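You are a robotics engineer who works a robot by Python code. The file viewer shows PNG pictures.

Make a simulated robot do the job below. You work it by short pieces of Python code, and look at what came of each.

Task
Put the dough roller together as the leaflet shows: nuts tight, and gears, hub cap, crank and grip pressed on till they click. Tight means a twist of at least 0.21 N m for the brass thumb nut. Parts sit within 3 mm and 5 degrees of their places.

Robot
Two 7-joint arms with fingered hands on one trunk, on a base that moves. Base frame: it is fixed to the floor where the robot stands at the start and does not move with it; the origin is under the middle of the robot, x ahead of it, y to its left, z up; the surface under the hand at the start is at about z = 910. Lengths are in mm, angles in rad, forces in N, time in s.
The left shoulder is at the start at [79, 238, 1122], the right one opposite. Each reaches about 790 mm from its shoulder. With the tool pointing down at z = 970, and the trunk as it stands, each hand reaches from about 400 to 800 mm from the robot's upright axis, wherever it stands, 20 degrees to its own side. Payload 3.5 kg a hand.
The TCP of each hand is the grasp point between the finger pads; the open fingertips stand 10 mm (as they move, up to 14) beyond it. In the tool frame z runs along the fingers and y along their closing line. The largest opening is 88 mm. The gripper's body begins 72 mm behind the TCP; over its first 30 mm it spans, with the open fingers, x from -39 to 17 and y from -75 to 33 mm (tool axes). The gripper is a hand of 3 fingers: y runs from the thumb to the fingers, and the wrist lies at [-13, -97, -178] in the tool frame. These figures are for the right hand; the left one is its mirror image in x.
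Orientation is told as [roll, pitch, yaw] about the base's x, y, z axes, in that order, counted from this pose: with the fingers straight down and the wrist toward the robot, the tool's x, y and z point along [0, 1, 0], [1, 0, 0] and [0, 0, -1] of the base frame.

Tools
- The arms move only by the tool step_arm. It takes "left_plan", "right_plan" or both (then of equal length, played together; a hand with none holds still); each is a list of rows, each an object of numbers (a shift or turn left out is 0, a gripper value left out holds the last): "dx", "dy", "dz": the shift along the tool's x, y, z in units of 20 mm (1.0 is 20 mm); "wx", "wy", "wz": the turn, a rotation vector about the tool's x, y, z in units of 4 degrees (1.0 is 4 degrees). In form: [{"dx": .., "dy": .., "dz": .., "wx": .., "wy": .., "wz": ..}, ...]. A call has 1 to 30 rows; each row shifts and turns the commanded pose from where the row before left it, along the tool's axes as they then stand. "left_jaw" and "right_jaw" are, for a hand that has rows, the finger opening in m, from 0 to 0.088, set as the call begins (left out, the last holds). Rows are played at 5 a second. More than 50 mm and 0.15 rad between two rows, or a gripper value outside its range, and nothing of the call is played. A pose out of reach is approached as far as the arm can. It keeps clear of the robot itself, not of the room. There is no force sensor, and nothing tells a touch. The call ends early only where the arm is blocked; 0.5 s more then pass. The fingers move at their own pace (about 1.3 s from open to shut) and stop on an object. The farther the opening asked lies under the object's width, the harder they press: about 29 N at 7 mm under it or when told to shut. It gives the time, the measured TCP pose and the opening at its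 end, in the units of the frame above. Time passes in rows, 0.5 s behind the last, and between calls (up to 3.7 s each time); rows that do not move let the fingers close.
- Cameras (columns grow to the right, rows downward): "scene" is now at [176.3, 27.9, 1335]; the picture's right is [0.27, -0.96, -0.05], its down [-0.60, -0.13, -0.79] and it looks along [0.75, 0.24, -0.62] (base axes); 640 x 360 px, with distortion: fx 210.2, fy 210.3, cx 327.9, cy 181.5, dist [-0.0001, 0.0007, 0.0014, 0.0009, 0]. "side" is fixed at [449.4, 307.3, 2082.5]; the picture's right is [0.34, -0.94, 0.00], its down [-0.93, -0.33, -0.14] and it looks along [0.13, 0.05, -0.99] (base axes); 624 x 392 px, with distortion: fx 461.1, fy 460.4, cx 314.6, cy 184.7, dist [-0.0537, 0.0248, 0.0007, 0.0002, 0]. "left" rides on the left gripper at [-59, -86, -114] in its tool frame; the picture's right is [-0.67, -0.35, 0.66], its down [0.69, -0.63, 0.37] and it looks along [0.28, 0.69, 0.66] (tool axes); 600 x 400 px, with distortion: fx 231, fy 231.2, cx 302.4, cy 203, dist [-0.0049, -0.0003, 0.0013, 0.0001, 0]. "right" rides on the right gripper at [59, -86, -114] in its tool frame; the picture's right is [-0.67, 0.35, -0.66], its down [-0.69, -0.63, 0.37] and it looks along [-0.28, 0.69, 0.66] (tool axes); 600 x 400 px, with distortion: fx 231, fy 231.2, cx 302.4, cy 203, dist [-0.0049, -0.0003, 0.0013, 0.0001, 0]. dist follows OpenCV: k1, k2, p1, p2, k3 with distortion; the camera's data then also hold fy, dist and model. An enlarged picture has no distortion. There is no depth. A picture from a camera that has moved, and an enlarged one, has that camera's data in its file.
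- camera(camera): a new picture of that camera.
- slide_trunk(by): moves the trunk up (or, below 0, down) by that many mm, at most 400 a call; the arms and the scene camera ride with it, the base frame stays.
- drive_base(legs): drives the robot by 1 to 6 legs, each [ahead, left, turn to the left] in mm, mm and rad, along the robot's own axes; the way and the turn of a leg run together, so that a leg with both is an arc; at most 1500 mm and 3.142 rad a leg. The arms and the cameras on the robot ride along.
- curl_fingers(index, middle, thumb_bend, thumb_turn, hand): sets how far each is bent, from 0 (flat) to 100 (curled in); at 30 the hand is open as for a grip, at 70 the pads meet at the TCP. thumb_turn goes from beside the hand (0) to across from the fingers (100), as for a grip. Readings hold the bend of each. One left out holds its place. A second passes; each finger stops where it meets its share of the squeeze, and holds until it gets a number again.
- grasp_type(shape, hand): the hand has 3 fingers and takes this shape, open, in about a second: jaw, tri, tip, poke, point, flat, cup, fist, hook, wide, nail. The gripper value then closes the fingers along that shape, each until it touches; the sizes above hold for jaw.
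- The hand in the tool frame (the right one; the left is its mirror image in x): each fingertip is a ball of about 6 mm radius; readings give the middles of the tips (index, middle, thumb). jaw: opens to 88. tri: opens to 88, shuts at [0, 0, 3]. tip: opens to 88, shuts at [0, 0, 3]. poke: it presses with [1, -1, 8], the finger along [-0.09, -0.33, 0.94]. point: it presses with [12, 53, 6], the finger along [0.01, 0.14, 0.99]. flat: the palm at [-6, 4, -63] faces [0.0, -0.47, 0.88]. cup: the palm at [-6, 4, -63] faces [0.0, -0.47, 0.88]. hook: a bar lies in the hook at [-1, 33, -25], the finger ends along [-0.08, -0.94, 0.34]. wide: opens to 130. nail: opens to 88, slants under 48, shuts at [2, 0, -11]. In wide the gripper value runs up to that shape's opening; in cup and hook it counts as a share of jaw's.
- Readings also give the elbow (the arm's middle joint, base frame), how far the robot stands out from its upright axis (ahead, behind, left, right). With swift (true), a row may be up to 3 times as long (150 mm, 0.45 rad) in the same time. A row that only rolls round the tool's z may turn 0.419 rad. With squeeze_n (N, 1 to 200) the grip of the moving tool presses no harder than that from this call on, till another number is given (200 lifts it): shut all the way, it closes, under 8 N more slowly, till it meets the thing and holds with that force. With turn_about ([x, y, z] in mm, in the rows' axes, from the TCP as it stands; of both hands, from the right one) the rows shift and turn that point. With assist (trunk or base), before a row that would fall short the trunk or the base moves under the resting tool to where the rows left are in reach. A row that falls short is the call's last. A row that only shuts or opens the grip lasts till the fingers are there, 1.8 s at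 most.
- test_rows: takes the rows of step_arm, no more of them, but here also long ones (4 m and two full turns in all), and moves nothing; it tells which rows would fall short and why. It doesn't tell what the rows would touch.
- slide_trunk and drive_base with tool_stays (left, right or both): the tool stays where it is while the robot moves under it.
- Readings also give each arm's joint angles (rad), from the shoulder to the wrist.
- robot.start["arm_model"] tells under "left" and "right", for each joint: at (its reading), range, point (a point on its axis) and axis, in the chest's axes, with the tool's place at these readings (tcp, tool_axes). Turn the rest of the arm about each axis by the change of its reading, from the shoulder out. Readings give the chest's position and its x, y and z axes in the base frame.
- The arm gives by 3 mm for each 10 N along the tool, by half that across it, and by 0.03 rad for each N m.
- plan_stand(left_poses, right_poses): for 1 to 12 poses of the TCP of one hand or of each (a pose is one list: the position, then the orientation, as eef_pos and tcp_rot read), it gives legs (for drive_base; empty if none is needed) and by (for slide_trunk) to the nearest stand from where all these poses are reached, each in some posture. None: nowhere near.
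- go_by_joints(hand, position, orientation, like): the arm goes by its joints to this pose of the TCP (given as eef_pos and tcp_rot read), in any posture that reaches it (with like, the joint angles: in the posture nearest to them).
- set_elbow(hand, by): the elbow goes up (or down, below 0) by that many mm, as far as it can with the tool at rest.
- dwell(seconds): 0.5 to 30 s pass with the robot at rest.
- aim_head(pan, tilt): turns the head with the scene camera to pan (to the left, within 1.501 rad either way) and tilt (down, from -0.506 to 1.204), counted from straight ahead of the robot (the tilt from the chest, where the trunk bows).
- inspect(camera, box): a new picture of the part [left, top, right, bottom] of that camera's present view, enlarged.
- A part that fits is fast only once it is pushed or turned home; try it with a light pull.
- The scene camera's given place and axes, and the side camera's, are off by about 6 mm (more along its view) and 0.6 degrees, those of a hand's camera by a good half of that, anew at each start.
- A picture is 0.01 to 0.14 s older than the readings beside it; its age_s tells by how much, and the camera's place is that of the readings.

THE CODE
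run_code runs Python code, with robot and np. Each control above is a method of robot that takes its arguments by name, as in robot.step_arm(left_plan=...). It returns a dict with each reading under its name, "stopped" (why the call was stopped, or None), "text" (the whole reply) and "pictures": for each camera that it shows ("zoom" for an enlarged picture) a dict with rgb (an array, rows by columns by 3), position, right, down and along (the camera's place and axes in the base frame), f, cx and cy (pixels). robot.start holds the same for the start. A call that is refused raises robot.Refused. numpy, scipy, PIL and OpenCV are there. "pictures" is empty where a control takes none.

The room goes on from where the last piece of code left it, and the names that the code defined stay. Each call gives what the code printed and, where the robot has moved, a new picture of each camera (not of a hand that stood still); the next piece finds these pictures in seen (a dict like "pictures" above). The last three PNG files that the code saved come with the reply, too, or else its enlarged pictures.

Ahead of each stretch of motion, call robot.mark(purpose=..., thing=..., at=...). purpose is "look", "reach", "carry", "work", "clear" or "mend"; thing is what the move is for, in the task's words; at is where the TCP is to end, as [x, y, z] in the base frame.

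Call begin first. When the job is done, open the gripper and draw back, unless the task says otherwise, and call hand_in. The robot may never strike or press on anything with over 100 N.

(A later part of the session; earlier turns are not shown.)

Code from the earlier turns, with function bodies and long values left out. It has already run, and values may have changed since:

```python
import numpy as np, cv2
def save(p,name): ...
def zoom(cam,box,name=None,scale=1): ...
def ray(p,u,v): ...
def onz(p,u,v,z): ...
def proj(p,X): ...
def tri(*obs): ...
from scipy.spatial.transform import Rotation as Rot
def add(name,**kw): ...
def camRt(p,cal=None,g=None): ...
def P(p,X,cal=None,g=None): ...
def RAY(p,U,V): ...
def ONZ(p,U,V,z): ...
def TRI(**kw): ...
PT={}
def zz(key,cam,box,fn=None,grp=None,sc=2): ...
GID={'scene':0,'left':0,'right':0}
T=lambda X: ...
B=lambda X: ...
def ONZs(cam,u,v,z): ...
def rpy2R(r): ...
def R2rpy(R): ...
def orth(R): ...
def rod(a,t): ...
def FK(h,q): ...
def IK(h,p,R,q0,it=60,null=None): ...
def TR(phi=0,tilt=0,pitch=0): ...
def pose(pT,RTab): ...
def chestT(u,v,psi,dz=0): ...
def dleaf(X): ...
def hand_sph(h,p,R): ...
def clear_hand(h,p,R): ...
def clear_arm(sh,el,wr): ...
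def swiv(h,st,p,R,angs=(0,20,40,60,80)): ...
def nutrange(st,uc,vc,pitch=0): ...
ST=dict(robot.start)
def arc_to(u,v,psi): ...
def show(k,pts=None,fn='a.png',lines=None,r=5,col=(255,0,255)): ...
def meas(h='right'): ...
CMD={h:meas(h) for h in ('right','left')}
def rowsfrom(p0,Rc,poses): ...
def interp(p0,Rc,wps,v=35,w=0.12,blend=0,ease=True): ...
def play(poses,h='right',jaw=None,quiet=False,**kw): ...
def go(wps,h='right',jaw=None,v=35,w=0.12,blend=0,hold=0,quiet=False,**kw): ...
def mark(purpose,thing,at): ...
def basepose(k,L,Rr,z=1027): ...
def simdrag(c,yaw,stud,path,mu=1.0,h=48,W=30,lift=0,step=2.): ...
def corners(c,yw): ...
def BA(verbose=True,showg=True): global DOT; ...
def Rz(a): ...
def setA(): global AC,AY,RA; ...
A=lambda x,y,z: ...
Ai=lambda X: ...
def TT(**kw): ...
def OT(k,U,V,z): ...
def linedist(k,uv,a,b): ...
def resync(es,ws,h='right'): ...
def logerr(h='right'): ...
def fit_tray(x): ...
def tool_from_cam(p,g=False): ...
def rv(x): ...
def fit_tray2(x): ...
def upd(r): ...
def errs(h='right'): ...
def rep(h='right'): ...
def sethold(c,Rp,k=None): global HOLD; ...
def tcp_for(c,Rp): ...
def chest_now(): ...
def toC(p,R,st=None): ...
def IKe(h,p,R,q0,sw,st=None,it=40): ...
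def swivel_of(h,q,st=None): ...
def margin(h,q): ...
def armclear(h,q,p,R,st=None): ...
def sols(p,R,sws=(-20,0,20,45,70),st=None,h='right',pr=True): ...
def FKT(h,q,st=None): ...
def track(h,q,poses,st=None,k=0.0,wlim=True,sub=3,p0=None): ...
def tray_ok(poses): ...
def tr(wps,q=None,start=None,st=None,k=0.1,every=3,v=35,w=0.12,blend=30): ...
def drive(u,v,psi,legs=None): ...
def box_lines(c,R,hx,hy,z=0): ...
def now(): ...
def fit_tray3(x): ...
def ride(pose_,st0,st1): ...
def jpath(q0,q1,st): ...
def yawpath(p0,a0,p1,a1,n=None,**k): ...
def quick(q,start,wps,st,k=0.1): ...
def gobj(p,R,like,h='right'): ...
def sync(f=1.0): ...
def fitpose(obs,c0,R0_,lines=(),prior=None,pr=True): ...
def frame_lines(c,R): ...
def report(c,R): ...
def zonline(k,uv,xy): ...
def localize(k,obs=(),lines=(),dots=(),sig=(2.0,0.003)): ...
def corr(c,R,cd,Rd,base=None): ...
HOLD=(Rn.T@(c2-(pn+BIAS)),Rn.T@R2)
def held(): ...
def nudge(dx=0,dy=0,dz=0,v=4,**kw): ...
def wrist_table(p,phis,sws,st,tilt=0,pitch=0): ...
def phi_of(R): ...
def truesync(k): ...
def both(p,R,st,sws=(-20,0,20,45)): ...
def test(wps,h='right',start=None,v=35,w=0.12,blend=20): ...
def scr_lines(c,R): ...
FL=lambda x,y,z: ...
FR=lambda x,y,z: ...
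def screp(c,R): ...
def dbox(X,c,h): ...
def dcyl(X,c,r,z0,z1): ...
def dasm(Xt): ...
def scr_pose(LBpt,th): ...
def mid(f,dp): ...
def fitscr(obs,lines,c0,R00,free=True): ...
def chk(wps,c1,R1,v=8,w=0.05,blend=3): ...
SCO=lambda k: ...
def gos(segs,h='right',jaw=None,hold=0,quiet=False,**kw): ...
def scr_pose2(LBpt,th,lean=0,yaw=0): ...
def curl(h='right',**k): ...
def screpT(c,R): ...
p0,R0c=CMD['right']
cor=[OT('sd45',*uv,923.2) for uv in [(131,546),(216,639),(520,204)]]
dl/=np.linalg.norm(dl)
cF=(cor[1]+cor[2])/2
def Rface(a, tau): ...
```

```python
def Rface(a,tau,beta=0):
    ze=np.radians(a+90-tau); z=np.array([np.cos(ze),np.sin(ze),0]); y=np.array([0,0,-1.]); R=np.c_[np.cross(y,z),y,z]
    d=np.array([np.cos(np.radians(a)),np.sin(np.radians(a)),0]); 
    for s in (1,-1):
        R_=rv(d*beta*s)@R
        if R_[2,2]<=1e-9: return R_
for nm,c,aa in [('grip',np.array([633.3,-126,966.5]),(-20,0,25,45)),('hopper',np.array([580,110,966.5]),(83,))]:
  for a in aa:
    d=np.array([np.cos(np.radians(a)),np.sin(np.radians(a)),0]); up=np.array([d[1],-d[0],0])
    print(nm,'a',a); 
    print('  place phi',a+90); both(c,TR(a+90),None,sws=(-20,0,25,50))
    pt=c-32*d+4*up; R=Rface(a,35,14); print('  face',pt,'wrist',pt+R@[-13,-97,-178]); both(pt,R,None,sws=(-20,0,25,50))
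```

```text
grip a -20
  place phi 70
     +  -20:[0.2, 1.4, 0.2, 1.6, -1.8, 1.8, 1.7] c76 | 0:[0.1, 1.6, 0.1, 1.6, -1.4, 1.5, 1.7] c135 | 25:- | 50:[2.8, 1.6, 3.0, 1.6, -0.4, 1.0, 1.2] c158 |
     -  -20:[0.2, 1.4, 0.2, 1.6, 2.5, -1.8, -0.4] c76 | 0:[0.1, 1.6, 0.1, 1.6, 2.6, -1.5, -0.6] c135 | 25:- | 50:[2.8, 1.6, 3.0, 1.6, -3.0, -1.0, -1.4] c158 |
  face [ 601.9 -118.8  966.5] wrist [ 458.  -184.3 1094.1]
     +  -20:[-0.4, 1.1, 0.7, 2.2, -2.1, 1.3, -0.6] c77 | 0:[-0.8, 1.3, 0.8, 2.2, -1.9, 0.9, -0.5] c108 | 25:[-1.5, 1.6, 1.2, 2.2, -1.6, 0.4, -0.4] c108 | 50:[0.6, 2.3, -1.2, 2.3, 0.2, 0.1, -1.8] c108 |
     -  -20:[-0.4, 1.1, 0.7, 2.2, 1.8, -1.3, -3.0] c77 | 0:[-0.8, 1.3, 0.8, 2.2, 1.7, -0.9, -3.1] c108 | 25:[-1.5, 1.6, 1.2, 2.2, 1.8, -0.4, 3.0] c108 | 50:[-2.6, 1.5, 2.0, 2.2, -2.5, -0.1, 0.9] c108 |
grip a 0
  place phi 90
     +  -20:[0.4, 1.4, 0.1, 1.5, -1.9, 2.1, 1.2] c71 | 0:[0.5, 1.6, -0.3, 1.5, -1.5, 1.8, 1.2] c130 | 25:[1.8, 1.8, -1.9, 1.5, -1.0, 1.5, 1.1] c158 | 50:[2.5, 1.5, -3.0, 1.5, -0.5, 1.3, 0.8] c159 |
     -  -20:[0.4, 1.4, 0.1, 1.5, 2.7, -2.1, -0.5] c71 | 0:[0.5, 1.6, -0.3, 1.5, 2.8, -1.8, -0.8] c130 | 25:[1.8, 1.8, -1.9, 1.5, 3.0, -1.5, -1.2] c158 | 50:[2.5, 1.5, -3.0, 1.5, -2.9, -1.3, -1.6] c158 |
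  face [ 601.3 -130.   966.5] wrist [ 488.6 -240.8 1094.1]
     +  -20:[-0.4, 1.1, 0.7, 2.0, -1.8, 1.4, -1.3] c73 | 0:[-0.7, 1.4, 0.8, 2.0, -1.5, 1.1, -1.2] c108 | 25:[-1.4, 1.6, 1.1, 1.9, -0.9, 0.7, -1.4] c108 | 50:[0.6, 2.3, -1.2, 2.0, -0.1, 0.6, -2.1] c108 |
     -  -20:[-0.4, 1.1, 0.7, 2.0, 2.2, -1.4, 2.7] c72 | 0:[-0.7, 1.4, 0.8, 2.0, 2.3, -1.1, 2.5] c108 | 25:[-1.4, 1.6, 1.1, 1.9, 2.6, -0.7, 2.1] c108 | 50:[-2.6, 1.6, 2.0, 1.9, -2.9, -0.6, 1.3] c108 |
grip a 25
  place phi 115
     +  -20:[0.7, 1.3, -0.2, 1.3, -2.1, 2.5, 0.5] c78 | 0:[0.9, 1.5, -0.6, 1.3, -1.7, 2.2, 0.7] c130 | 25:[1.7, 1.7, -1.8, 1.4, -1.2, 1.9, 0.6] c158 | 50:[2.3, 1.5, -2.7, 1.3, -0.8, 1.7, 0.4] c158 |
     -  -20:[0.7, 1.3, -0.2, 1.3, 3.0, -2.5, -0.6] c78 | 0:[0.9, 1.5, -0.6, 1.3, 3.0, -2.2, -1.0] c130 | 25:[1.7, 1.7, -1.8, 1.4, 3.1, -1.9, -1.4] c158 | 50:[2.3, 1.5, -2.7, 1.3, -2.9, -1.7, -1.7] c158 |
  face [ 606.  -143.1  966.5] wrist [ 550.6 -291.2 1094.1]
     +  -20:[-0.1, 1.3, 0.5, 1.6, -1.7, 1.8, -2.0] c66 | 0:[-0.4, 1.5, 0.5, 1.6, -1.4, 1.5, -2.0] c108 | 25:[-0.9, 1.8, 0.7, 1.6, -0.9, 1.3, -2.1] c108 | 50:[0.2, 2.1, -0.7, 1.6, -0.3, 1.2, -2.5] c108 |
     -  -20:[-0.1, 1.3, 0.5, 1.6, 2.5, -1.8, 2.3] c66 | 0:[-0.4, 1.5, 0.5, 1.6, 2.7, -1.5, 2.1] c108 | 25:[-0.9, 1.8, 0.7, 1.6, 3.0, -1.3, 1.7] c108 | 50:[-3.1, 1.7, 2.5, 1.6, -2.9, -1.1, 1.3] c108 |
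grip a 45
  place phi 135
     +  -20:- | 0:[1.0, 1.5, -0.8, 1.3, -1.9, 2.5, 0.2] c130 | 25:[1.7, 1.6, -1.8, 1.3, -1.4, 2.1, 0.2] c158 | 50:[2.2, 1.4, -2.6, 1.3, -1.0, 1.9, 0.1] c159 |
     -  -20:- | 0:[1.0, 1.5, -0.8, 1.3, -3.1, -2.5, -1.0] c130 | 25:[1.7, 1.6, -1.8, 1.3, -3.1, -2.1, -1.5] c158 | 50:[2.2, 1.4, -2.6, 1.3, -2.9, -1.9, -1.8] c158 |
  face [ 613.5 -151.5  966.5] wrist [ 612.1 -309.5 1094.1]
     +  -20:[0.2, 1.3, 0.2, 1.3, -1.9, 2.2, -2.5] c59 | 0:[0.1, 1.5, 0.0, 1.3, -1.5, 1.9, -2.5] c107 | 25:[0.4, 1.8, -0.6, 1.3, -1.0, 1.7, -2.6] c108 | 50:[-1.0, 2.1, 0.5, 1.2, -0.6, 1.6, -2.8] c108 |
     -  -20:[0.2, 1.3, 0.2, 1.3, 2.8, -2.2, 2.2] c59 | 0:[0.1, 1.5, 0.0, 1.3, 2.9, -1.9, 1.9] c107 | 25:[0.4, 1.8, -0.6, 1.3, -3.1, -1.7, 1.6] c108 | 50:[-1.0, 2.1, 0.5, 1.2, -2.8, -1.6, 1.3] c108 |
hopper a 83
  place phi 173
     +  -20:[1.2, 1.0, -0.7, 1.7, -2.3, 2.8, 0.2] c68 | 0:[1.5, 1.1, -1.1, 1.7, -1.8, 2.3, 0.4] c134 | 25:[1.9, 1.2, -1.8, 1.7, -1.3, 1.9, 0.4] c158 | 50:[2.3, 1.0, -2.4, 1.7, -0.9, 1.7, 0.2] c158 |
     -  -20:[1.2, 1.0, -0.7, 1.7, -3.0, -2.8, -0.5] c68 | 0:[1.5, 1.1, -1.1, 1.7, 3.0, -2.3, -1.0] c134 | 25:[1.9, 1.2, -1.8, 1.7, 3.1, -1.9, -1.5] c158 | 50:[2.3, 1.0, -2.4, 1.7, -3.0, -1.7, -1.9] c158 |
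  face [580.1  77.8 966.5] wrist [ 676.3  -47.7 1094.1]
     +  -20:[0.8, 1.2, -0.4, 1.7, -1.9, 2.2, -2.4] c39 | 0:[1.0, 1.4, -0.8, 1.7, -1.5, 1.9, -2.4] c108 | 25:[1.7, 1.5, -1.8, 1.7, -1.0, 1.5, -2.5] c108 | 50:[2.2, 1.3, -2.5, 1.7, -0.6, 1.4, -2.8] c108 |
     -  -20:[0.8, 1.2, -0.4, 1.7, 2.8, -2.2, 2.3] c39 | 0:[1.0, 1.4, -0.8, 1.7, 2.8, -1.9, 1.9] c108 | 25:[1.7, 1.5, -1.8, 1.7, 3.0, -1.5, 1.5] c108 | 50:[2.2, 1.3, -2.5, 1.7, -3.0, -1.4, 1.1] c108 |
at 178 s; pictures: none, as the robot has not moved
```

```python
def shape(s,h='right'):
    r=upd(robot.grasp_type(shape=s,hand=h)); GID[h]+=1; print(ST['t'],ST[h+'_shape'],ST[h+'_bend'],ST[h+'_fingertips'],ST[h+'_gripper_width'],r['stopped']); return r
cF=np.array([730.8,-135.7,921.5]); RN=TR(52.6)
ph=np.array([cF[0],cF[1],950.])-RN@[2,0,0]-[1,1.5,0]
p0,R0c=CMD['right']
wn=[(p0+[-8,8,30],TR(8,30))]; wn2=[(ph+[0,0,14],TR(45,4)),(ph,RN)]
test(wn+wn2)
mark('mend','scraper',ph-[0,0,22])
go(wn,v=20); shape('nail'); go(wn2,jaw=43,v=20,blend=6)
print(ST['right_fingertips'],ST['right_bend'])
zz('r58','right',[150,130,450,380],'a.png'); zz('sd47','side',[440,140,540,220],'b.png'); zz('sc36','scene',[270,120,390,205],'c.png')
```

```text
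11 rows: every row is in reach | hand clr 109
    k 0.0 e0.00 st0.10 c55 [0.6, 1.3, -0.1, 1.3, 2.2, -1.7, -0.3]
    k 0.1 e0.00 st0.10 c47 [0.6, 1.2, -0.0, 1.3, 2.2, -1.7, -0.2]
    k 0.3 e0.00 st0.11 c38 [0.6, 1.2, 0.1, 1.3, 2.1, -1.8, -0.2]
t=178.5 right cmd [ 766. -168.  970.] err [0.5 1.7 2.5] [-0.24, -0.47, -0.21] eeferr [-1.4  2.3  1. ] w 4.4 elb [ 400. -229. 1071.] q [0.63, 1.33, -0.1, 1.1, 2.23, -1.43, 0.33] 
179.4 nail [31.0, 92.0, 33.0, 98.0] [[0.8, 48.1, 1.5], [-6.3, -4.1, -37.6], [0.5, -47.6, 1.5]] 82.8 None
t=181.9 right cmd [ 731.4 -138.4  950. ] err [ 0.9  2.6 -0. ] [0.09, -0.24, -0.14] eeferr [-0.4  1.6 -0.1] w 42.9 elb [ 401. -230. 1061.] q [0.61, 1.29, -0.06, 1.31, 2.19, -1.66, -0.28] 
[[0.1, 27.0, -10.5], [-6.8, -3.2, -40.1], [0.5, -28.1, -12.0]] [58.0, 93.0, 38.0, 100.0]
at 182 s; pictures: scene, right, side, a.png, b.png, c.png
```

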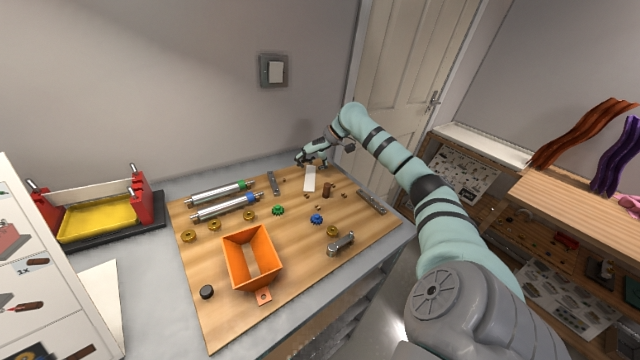

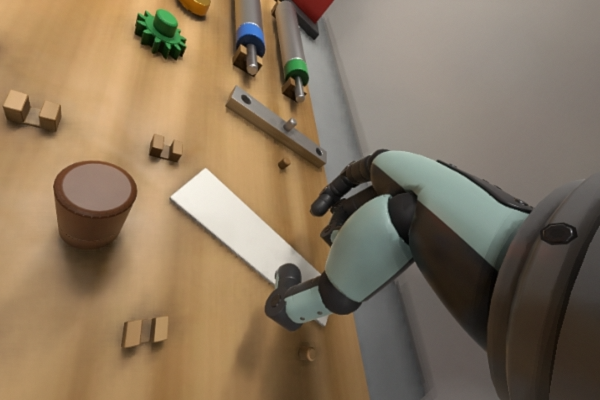

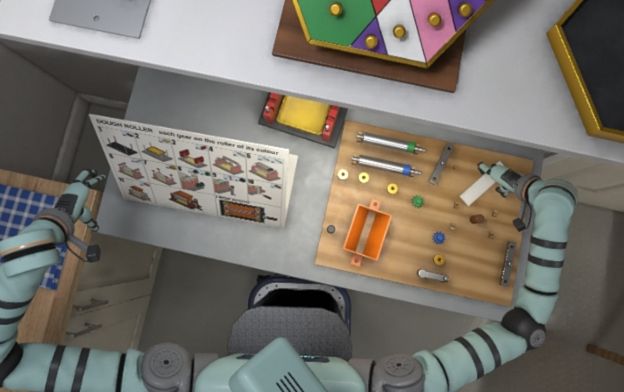

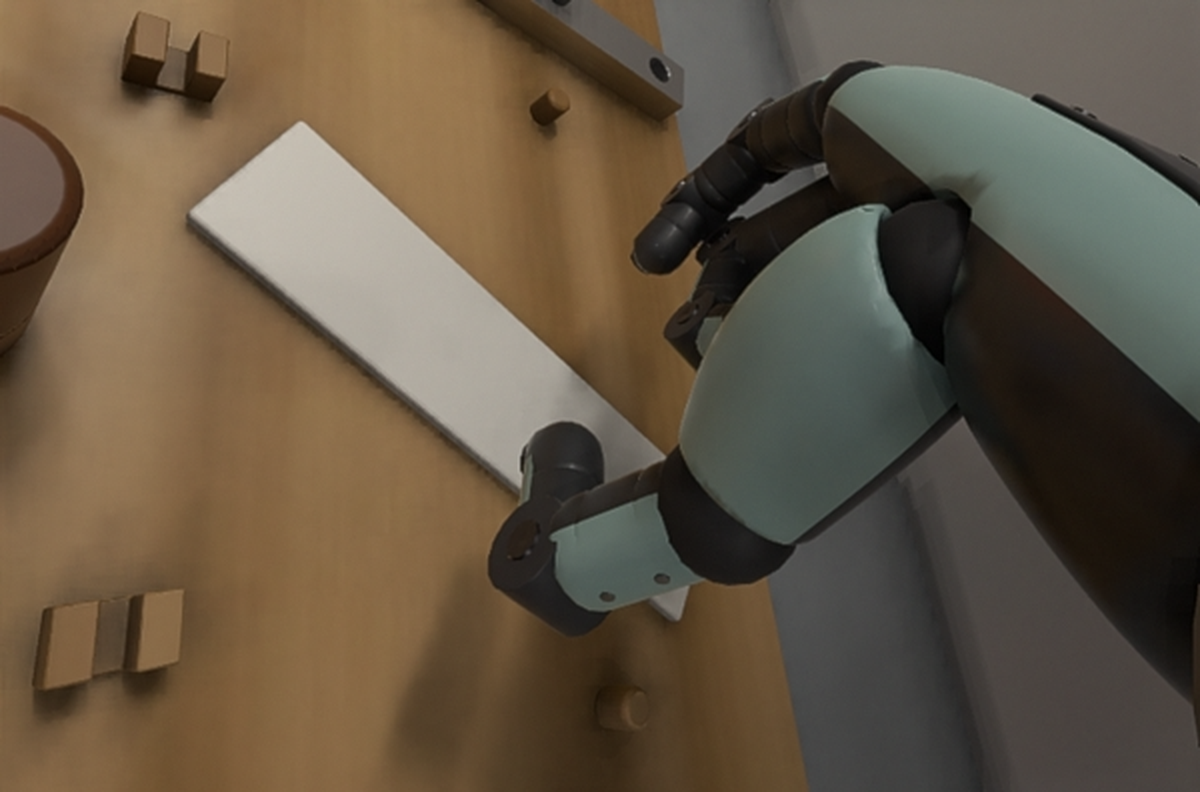

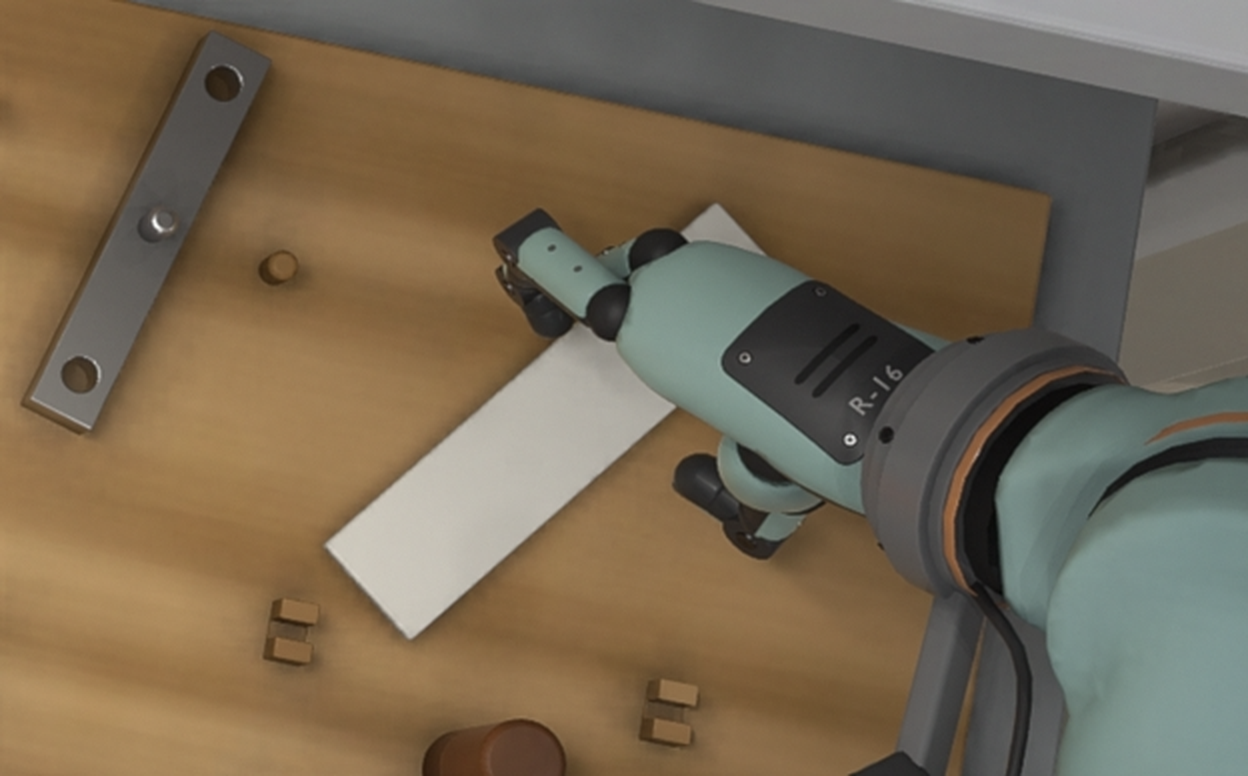

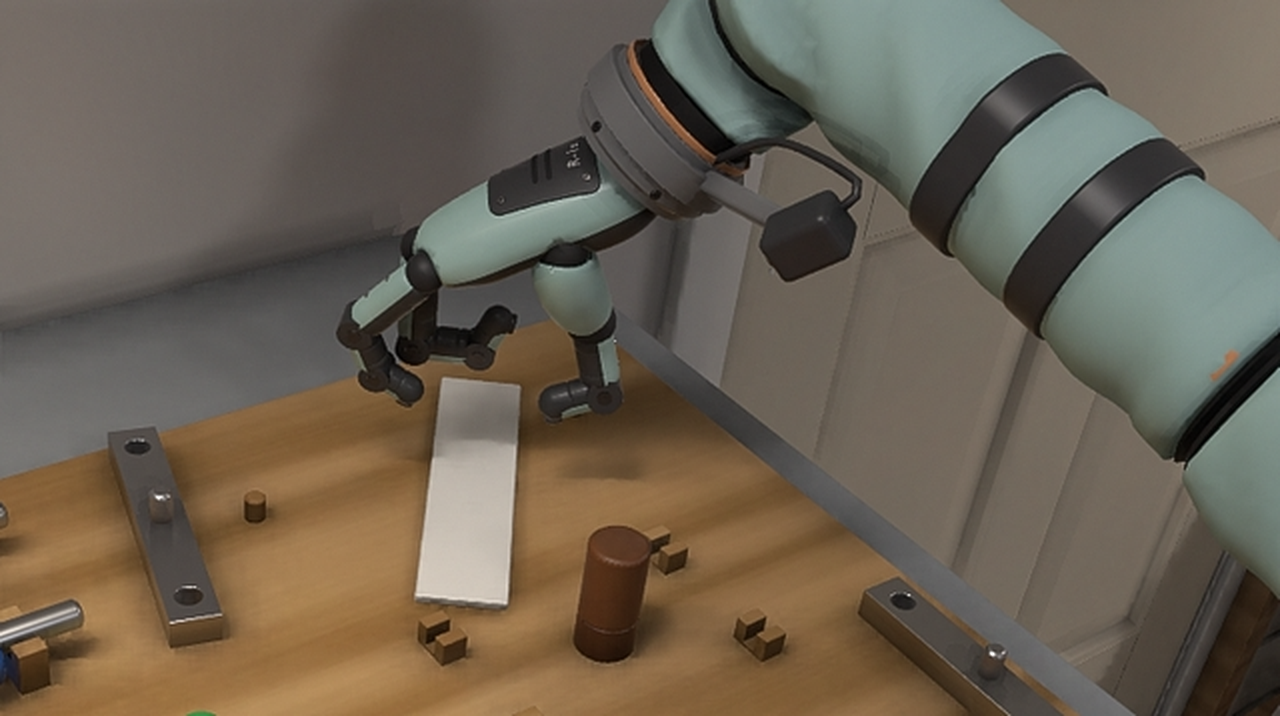

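```python
localize('r58',obs=[('r58',(301,121),cor[0]),('r58',(189,214),cor[1]),('r58',(659,69),T(PT['bAf'])),('r58',(558,100),np.array([755,-54.8,928])),('r58',(632,707),np.array([754.6,-204.8,927.5]))])
p,R=tool_from_cam('r58',True); print(p,p-CMD['right'][0], 'plate in tool',R.T@(cF-p))
e=p-CMD['right'][0]
pt=np.array([cF[0],cF[1],914.3])-RN@[1,-0.4,0]-e*[1,1,0.5]
gos([([(pt+[0,0,9],RN)],14,0.1,0),([(pt,RN)],4,0.1,0)])
zz('r59','right',[150,130,450,380],'a.png'); zz('sc37','scene',[285,150,335,195],'b.png')
```

```text
loc [-0.1 -0.9  0.6] [-0.09, 0.04, -0.06] res [-1. -1.  0. -0. -0.  1. -0.  1.  1.  0.]
[ 732.2 -137.1  950.4] [0.8 1.4 0.4] plate in tool [ 2.   0.2 28.9]
t=183.4 right cmd [ 731.1 -137.3  914.1] err [1.5 2.7 0.8] [0.24, -0.03, -0.17] eeferr [0.1 2.4 1.1] w 42.9 elb [ 397. -225. 1041.] q [0.56, 1.24, -0.05, 1.31, 2.13, -1.6, -0.33]
at 183 s; pictures: scene, right, side, a.png, b.png
```

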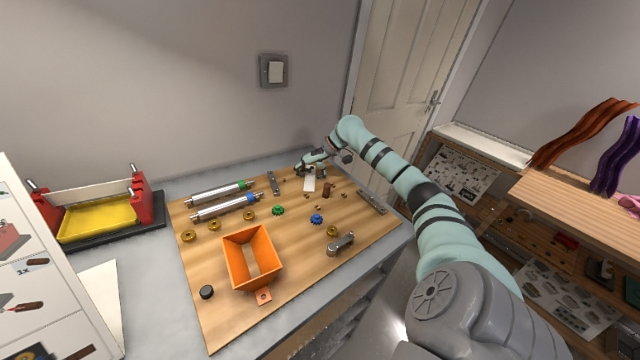

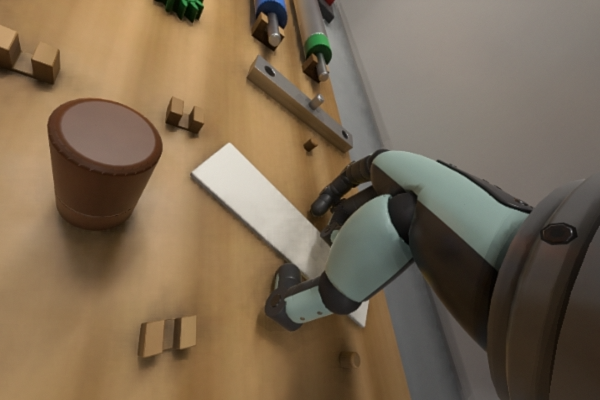

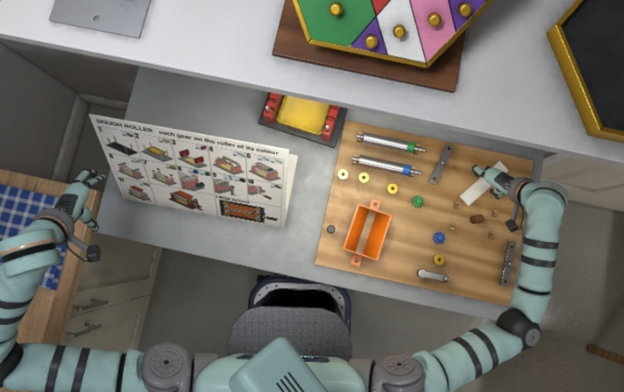

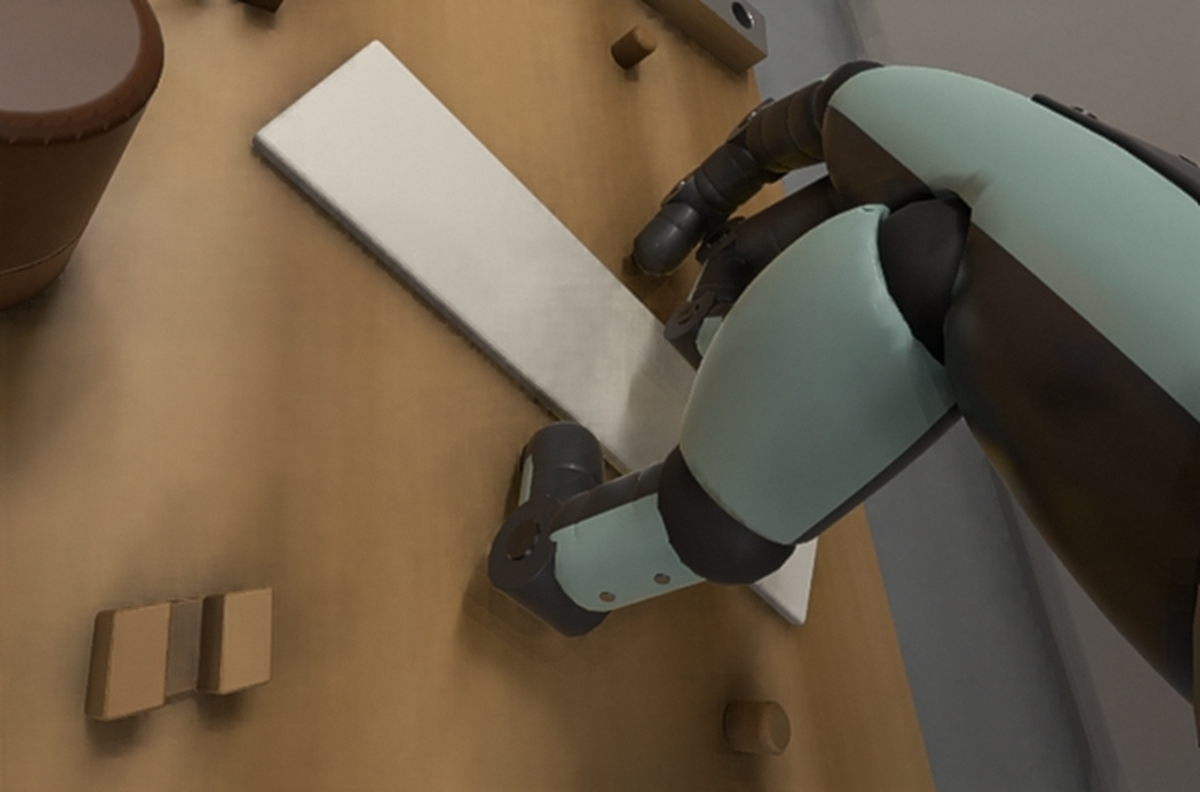

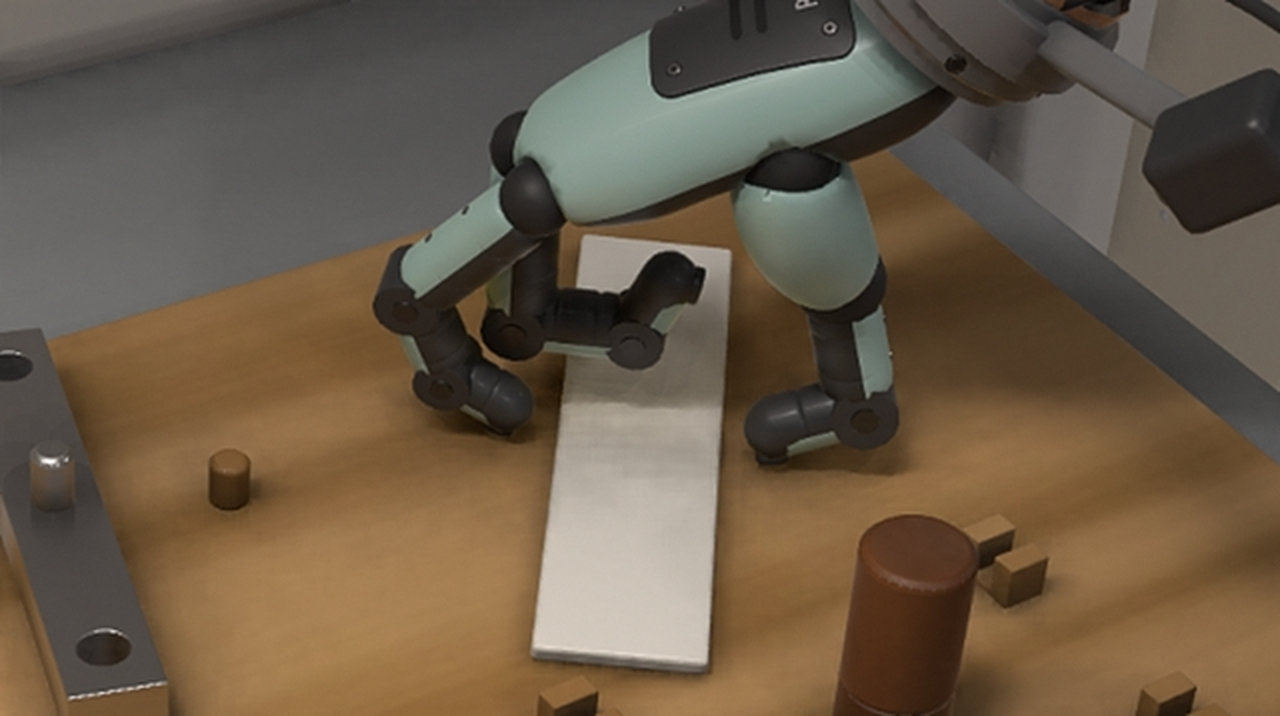

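```python
localize('r59',obs=[('r59',(377,39),cor[0]),('r59',(254,137),cor[1]),('r59',(742,14),T(PT['bAf'])),('r59',(644,39),np.array([755,-54.8,928])),('r59',(773,728),np.array([754.6,-204.8,927.5]))])
localize('sc37',obs=[('sc37',(103,648),T(PT['bAn'])),('sc37',(918,556),T(PT['grip'])),('sc37',(231,461),np.array([755,-54.8,928])),('sc37',(532,652),cor[0]),('sc37',(708,663),cor[1]),('sc37',(584,236),cor[2])])
p,R=tool_from_cam('r59',True); print(p,p-CMD['right'][0], 'plate in tool',R.T@(cF-p))
for a,b in [((660,247),(507,404)),((562,460),(773,423)),((523,540),(866,421))]:
    X,e=TT(r59=a,sc37=b); print(X,e,R.T@(X-p))
print(ST['right_fingertips'])
zz('r60','right',[265,185,345,285],'a.png'); zz('sc38','scene',[298,166,322,182],'b.png')
```

```text
loc [-0.8 -0.5  0.2] [-0.04, 0.06, -0.12] res [-2.  0.  2. -1.  0.  0.  0.  1. -0.  1.]
loc [-0.5 -0.1  0.9] [-0.07, 0.06, 0.14] res [ 0. -0.  2. -0. -1.  3.  1. -3. -2.  1.  0. -1.]
[ 731.7 -135.5  915. ] [0.7 1.9 0.9] plate in tool [ 0.6 -0.7 -6.5]
[ 746.9 -113.4  927.8] 0.13 [  1.5  26.8 -12.8]
[ 713.5 -156.7  929.1] 0.77 [  1.5 -28.  -14.2]
[ 698.6 -168.1  936.2] 0.19 [  6.3 -46.  -21.3]
[[0.1, 27.0, -10.5], [-6.8, -3.2, -40.1], [0.5, -28.1, -12.0]]
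at 183 s; pictures: a.png, b.png
```

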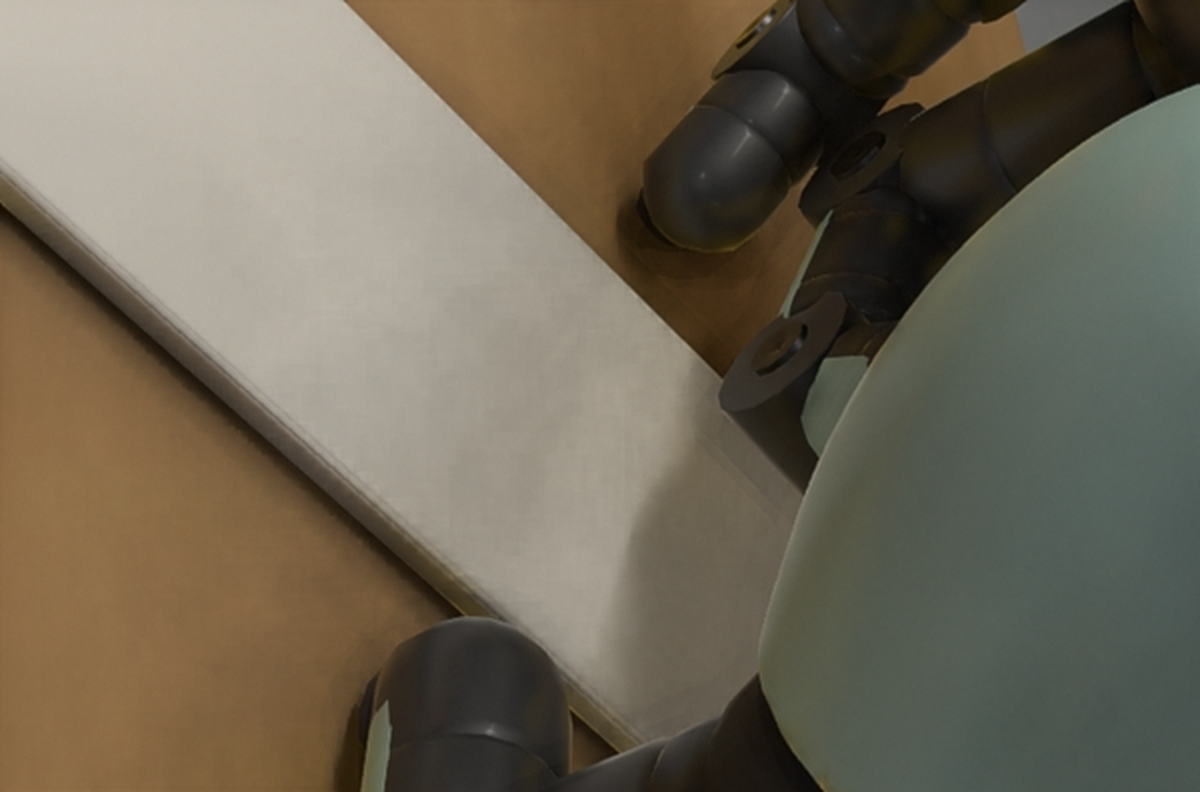

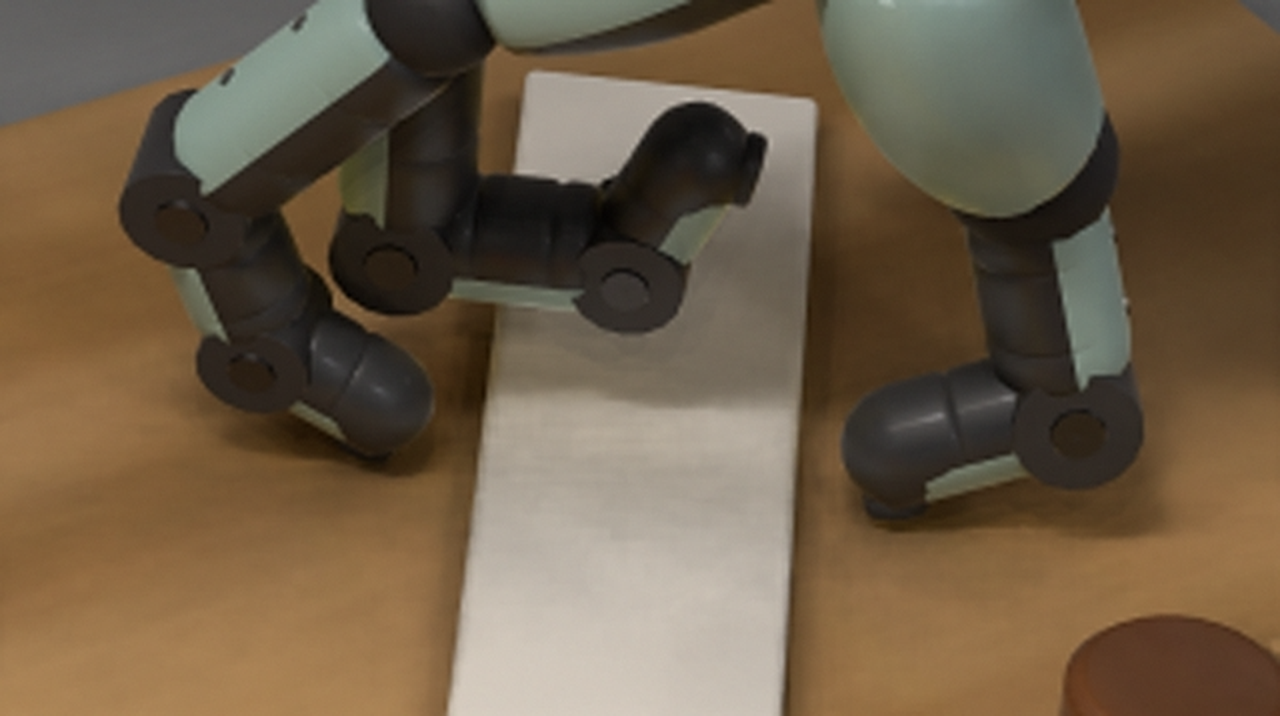

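```python
pt=CMD['right'][0]+[0,0,-3.2]
go([(pt,RN)],v=4,quiet=True); print(ST['right_fingertips'])
go([CMD['right']],jaw=0,hold=2,squeeze_n=5); print(ST['right_fingertips'])
go([(pt+[0,0,16],RN)],v=8); print(ST['right_fingertips'])
zz('r61','right',[150,130,450,380],'a.png'); zz('sc39','scene',[285,150,335,195],'b.png'); zz('sd48','side',[440,140,540,220],'c.png')
```

```text
[[0.1, 27.0, -10.5], [-6.8, -3.2, -40.1], [0.5, -28.1, -12.0]]
t=185.0 right cmd [ 731.1 -137.3  910.9] err [2.8 4.2 1.4] [0.23, -0.31, -0.18] eeferr [-0.6  3.7  2.9] w 31.8 elb [ 396. -222. 1039.] q [0.56, 1.23, -0.05, 1.31, 2.13, -1.6, -0.34] 
[[1.5, 18.4, -11.4], [-6.8, -3.2, -40.1], [-0.5, -25.3, -12.0]]
t=186.2 right cmd [ 731.1 -137.3  926.9] err [ 0.5  3.3 -1. ] [0.14, -0.24, -0.08] eeferr [-2.1  1.8 -0.4] w 26.6 elb [ 398. -225. 1048.] q [0.57, 1.26, -0.05, 1.32, 2.15, -1.62, -0.31] 
[[2.6, 16.8, -9.8], [-6.8, -2.3, -46.3], [0.9, -24.1, -10.9]]
at 186 s; pictures: scene, right, side, a.png, b.png, c.png
```

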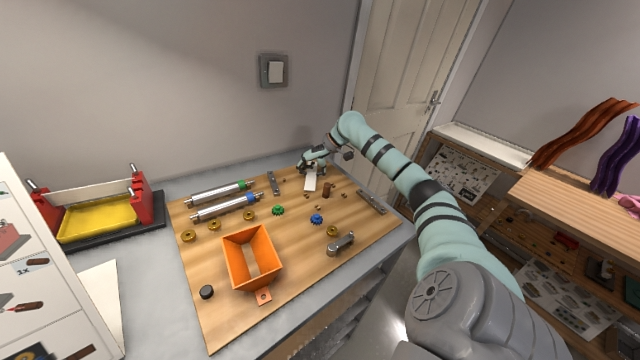

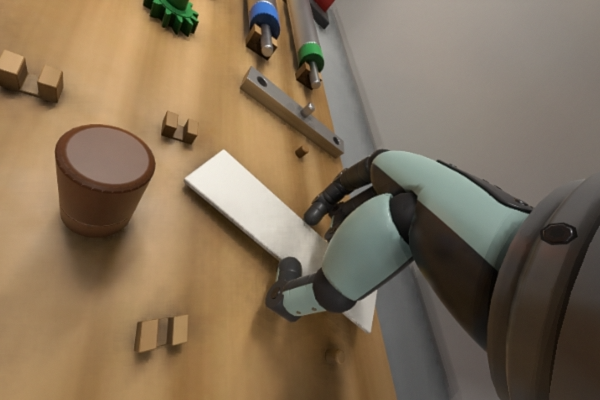

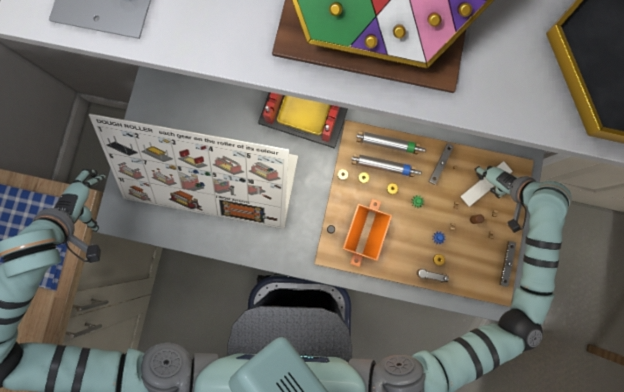

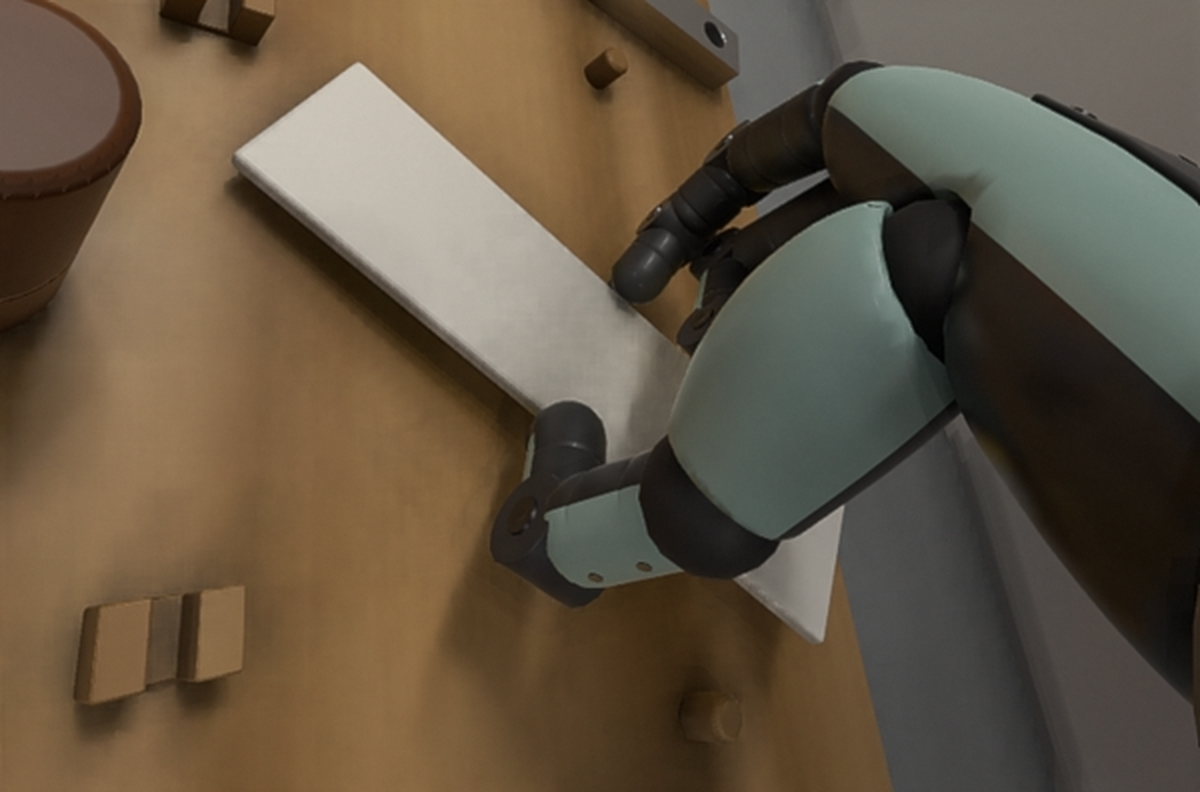

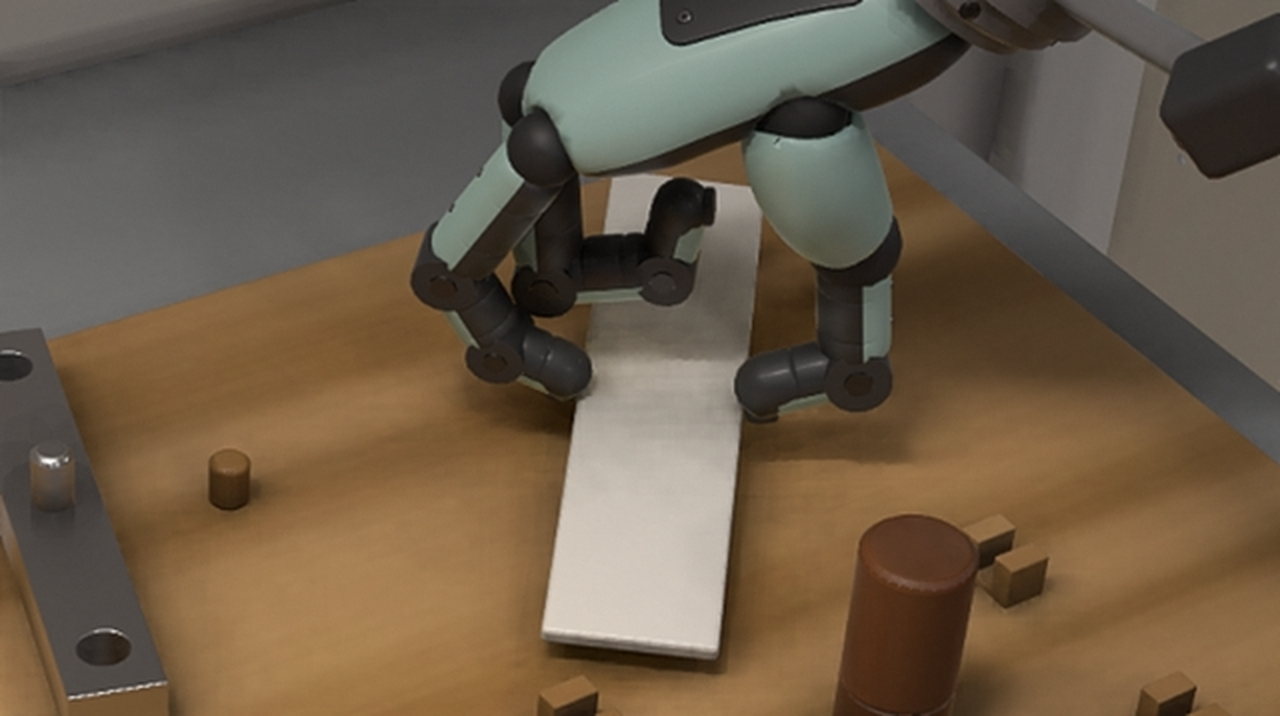

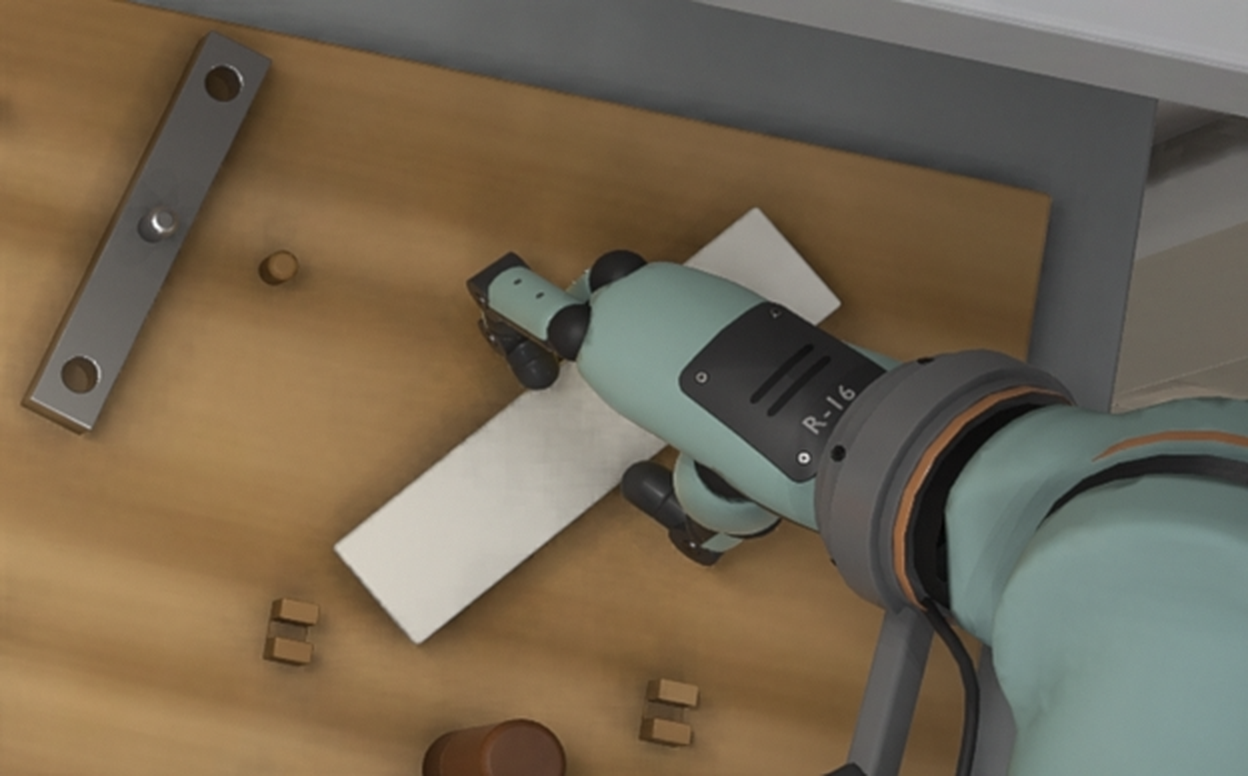

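```python
PEG1=np.array([755,-54.8,928]);PEG2=np.array([754.6,-204.8,927.5])
localize('r61',obs=[('r61',(714,34),T(PT['bAf'])),('r61',(615,61),PEG1),('r61',(725,718),PEG2)])
localize('sc39',obs=[('sc39',(103,648),T(PT['bAn'])),('sc39',(918,556),T(PT['grip'])),('sc39',(231,461),PEG1)])
LW,LL=16.3,70.6
# local: x = tool y side (+: index edge), y = towards near end (tool x), z up ; origin at the middle of the top face
c6,R6=fitpose([('r61',(358,62),(LW,LL,0)),('r61',(232,157),(-LW,LL,0)),('r61',(823,643),(-LW,-LL,0)),('sd48',(334,547),(LW,LL,0)),('sd48',(417,644),(-LW,LL,0)),('sd48',(757,207),(LW,-LL,0)),('sd48',(842,303),(-LW,-LL,0)),('sc39',(542,629),(LW,LL,0)),('sc39',(720,648),(-LW,LL,0)),('sc39',(613,175),(LW,-LL,0))],cF+[0,0,14],Rz(52.6))
print(np.degrees(Rot.from_matrix(Rz(52.6).T@R6).as_rotvec()),[(c6+R6@[0,s*LL,-3.5]).round(1) for s in (1,-1)])
sethold(c6,R6,'r61'); p,R=tool_from_cam('r61',True); print(HOLD[0],p-CMD['right'][0])
```

```text
loc [-0.4 -2.2  0.3] [0.07, -0.01, -0.12] res [ 0. -0.  1.  0. -1.  0.]
loc [-0.5 -0.1  1.7] [-0.04, 0.1, 0.13] res [ 0. -1.  1. -1. -1.  2.]
fit [ 728.3 -138.5  933.7] [-3.46, -3.95, -1.53] sd [0.09, 0.08, 0.12, 0.3, 0.25, 0.06] res [-0.  1.  2. -2. -1. -1.  3.  1.  3.  1. -1.  1. -2.  0.  2.  1. -3.  1.  2. -2.]
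[-5.2  0.4 -1.5] [array([673.8, -94.6, 923.8]), array([ 783.2, -182.9,  936.7])]
[ 1.  -3.5 -7.4] [ 0.2  1.  -0.6]
at 186 s; pictures: none, as the robot has not moved
```

```python
G=T(PT['grip']); Rd=Rz(90)
pf,Rf=corr(c6,R6,np.array([G[0],G[1],G[2]+3.5+9]),Rd)
p1,R1_=corr(c6,R6,c6+[-3,0,50],Rz(56))
p2,R2_=corr(c6,R6,np.array([G[0]+10,G[1]-1,G[2]+3.5+17]),Rz(87))
wc=[(p1,R1_),(p2,R2_),(pf,Rf)]
test(wc,v=12,w=0.08,blend=8)
for p,R in interp(*CMD['right'],wc,v=12,w=0.08,blend=8):
    c=p+R@HOLD[0];Rs=R@HOLD[1]; print(c.round(0),(c+Rs@[0,LL,-3.5]).round(0))
```

```text
14 rows: every row is in reach | hand clr 148
    k 0.0 e0.00 st0.14 c56 [0.6, 1.4, -0.1, 1.4, 2.8, -2.2, -0.5]
    k 0.1 e0.00 st0.14 c55 [0.6, 1.4, -0.1, 1.4, 2.8, -2.2, -0.5]
    k 0.3 e0.00 st0.15 c54 [0.6, 1.4, -0.2, 1.4, 2.8, -2.1, -0.5]
[ 728. -140.  940.] [673. -96. 931.]
[ 727. -140.  951.] [671. -97. 944.]
[ 726. -140.  963.] [669. -98. 956.]
[ 726. -140.  974.] [668. -99. 969.]
[ 723. -139.  983.] [ 664. -100.  979.]
[ 713. -138.  984.] [ 652. -103.  981.]
[ 702. -136.  985.] [ 638. -106.  981.]
[ 691. -135.  985.] [ 625. -110.  981.]
[ 680. -133.  985.] [ 613. -113.  982.]
[ 670. -132.  985.] [ 601. -116.  982.]
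[ 659. -130.  985.] [ 589. -120.  982.]
[ 648. -129.  985.] [ 577. -123.  982.]
[ 638. -127.  981.] [ 568. -126.  978.]
[ 634. -127.  978.] [ 563. -127.  974.]
at 186 s; pictures: scene, side
```

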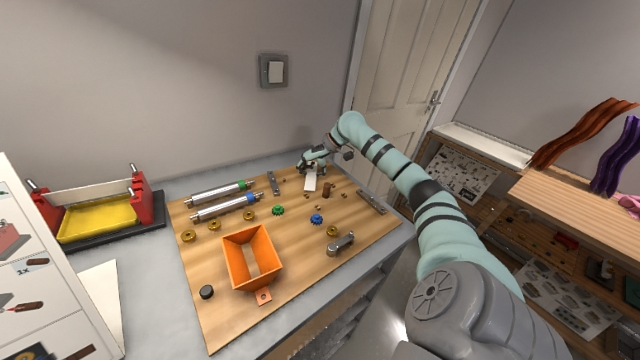

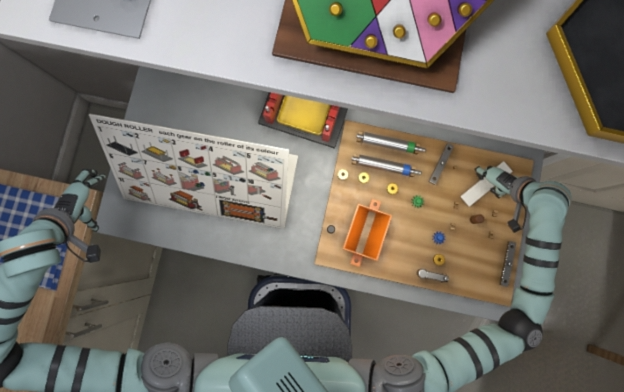

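```python
wc=[(p1+[0,0,8],R1_),(p2+[0,0,7],R2_),(pf,Rf)]
mark('mend','scraper',pf-[0,0,9])
go(wc,v=12,w=0.08,blend=8)
zz('r62','right',[150,130,450,380],'a.png'); zz('sc40','scene',[290,140,370,215],'b.png'); zz('sd49','side',[430,170,530,260],'c.png')
```

```text
t=189.6 right cmd [ 634.1 -123.3  970.2] err [ 1.2  2.4 -2.6] [0.13, -0.48, -0.18] eeferr [-1.4  1.2 -1.2] w 26.3 elb [ 383. -239. 1082.] q [0.54, 1.4, -0.07, 1.41, 2.79, -2.15, -0.49]
at 190 s; pictures: scene, right, side, a.png, b.png, c.png
```

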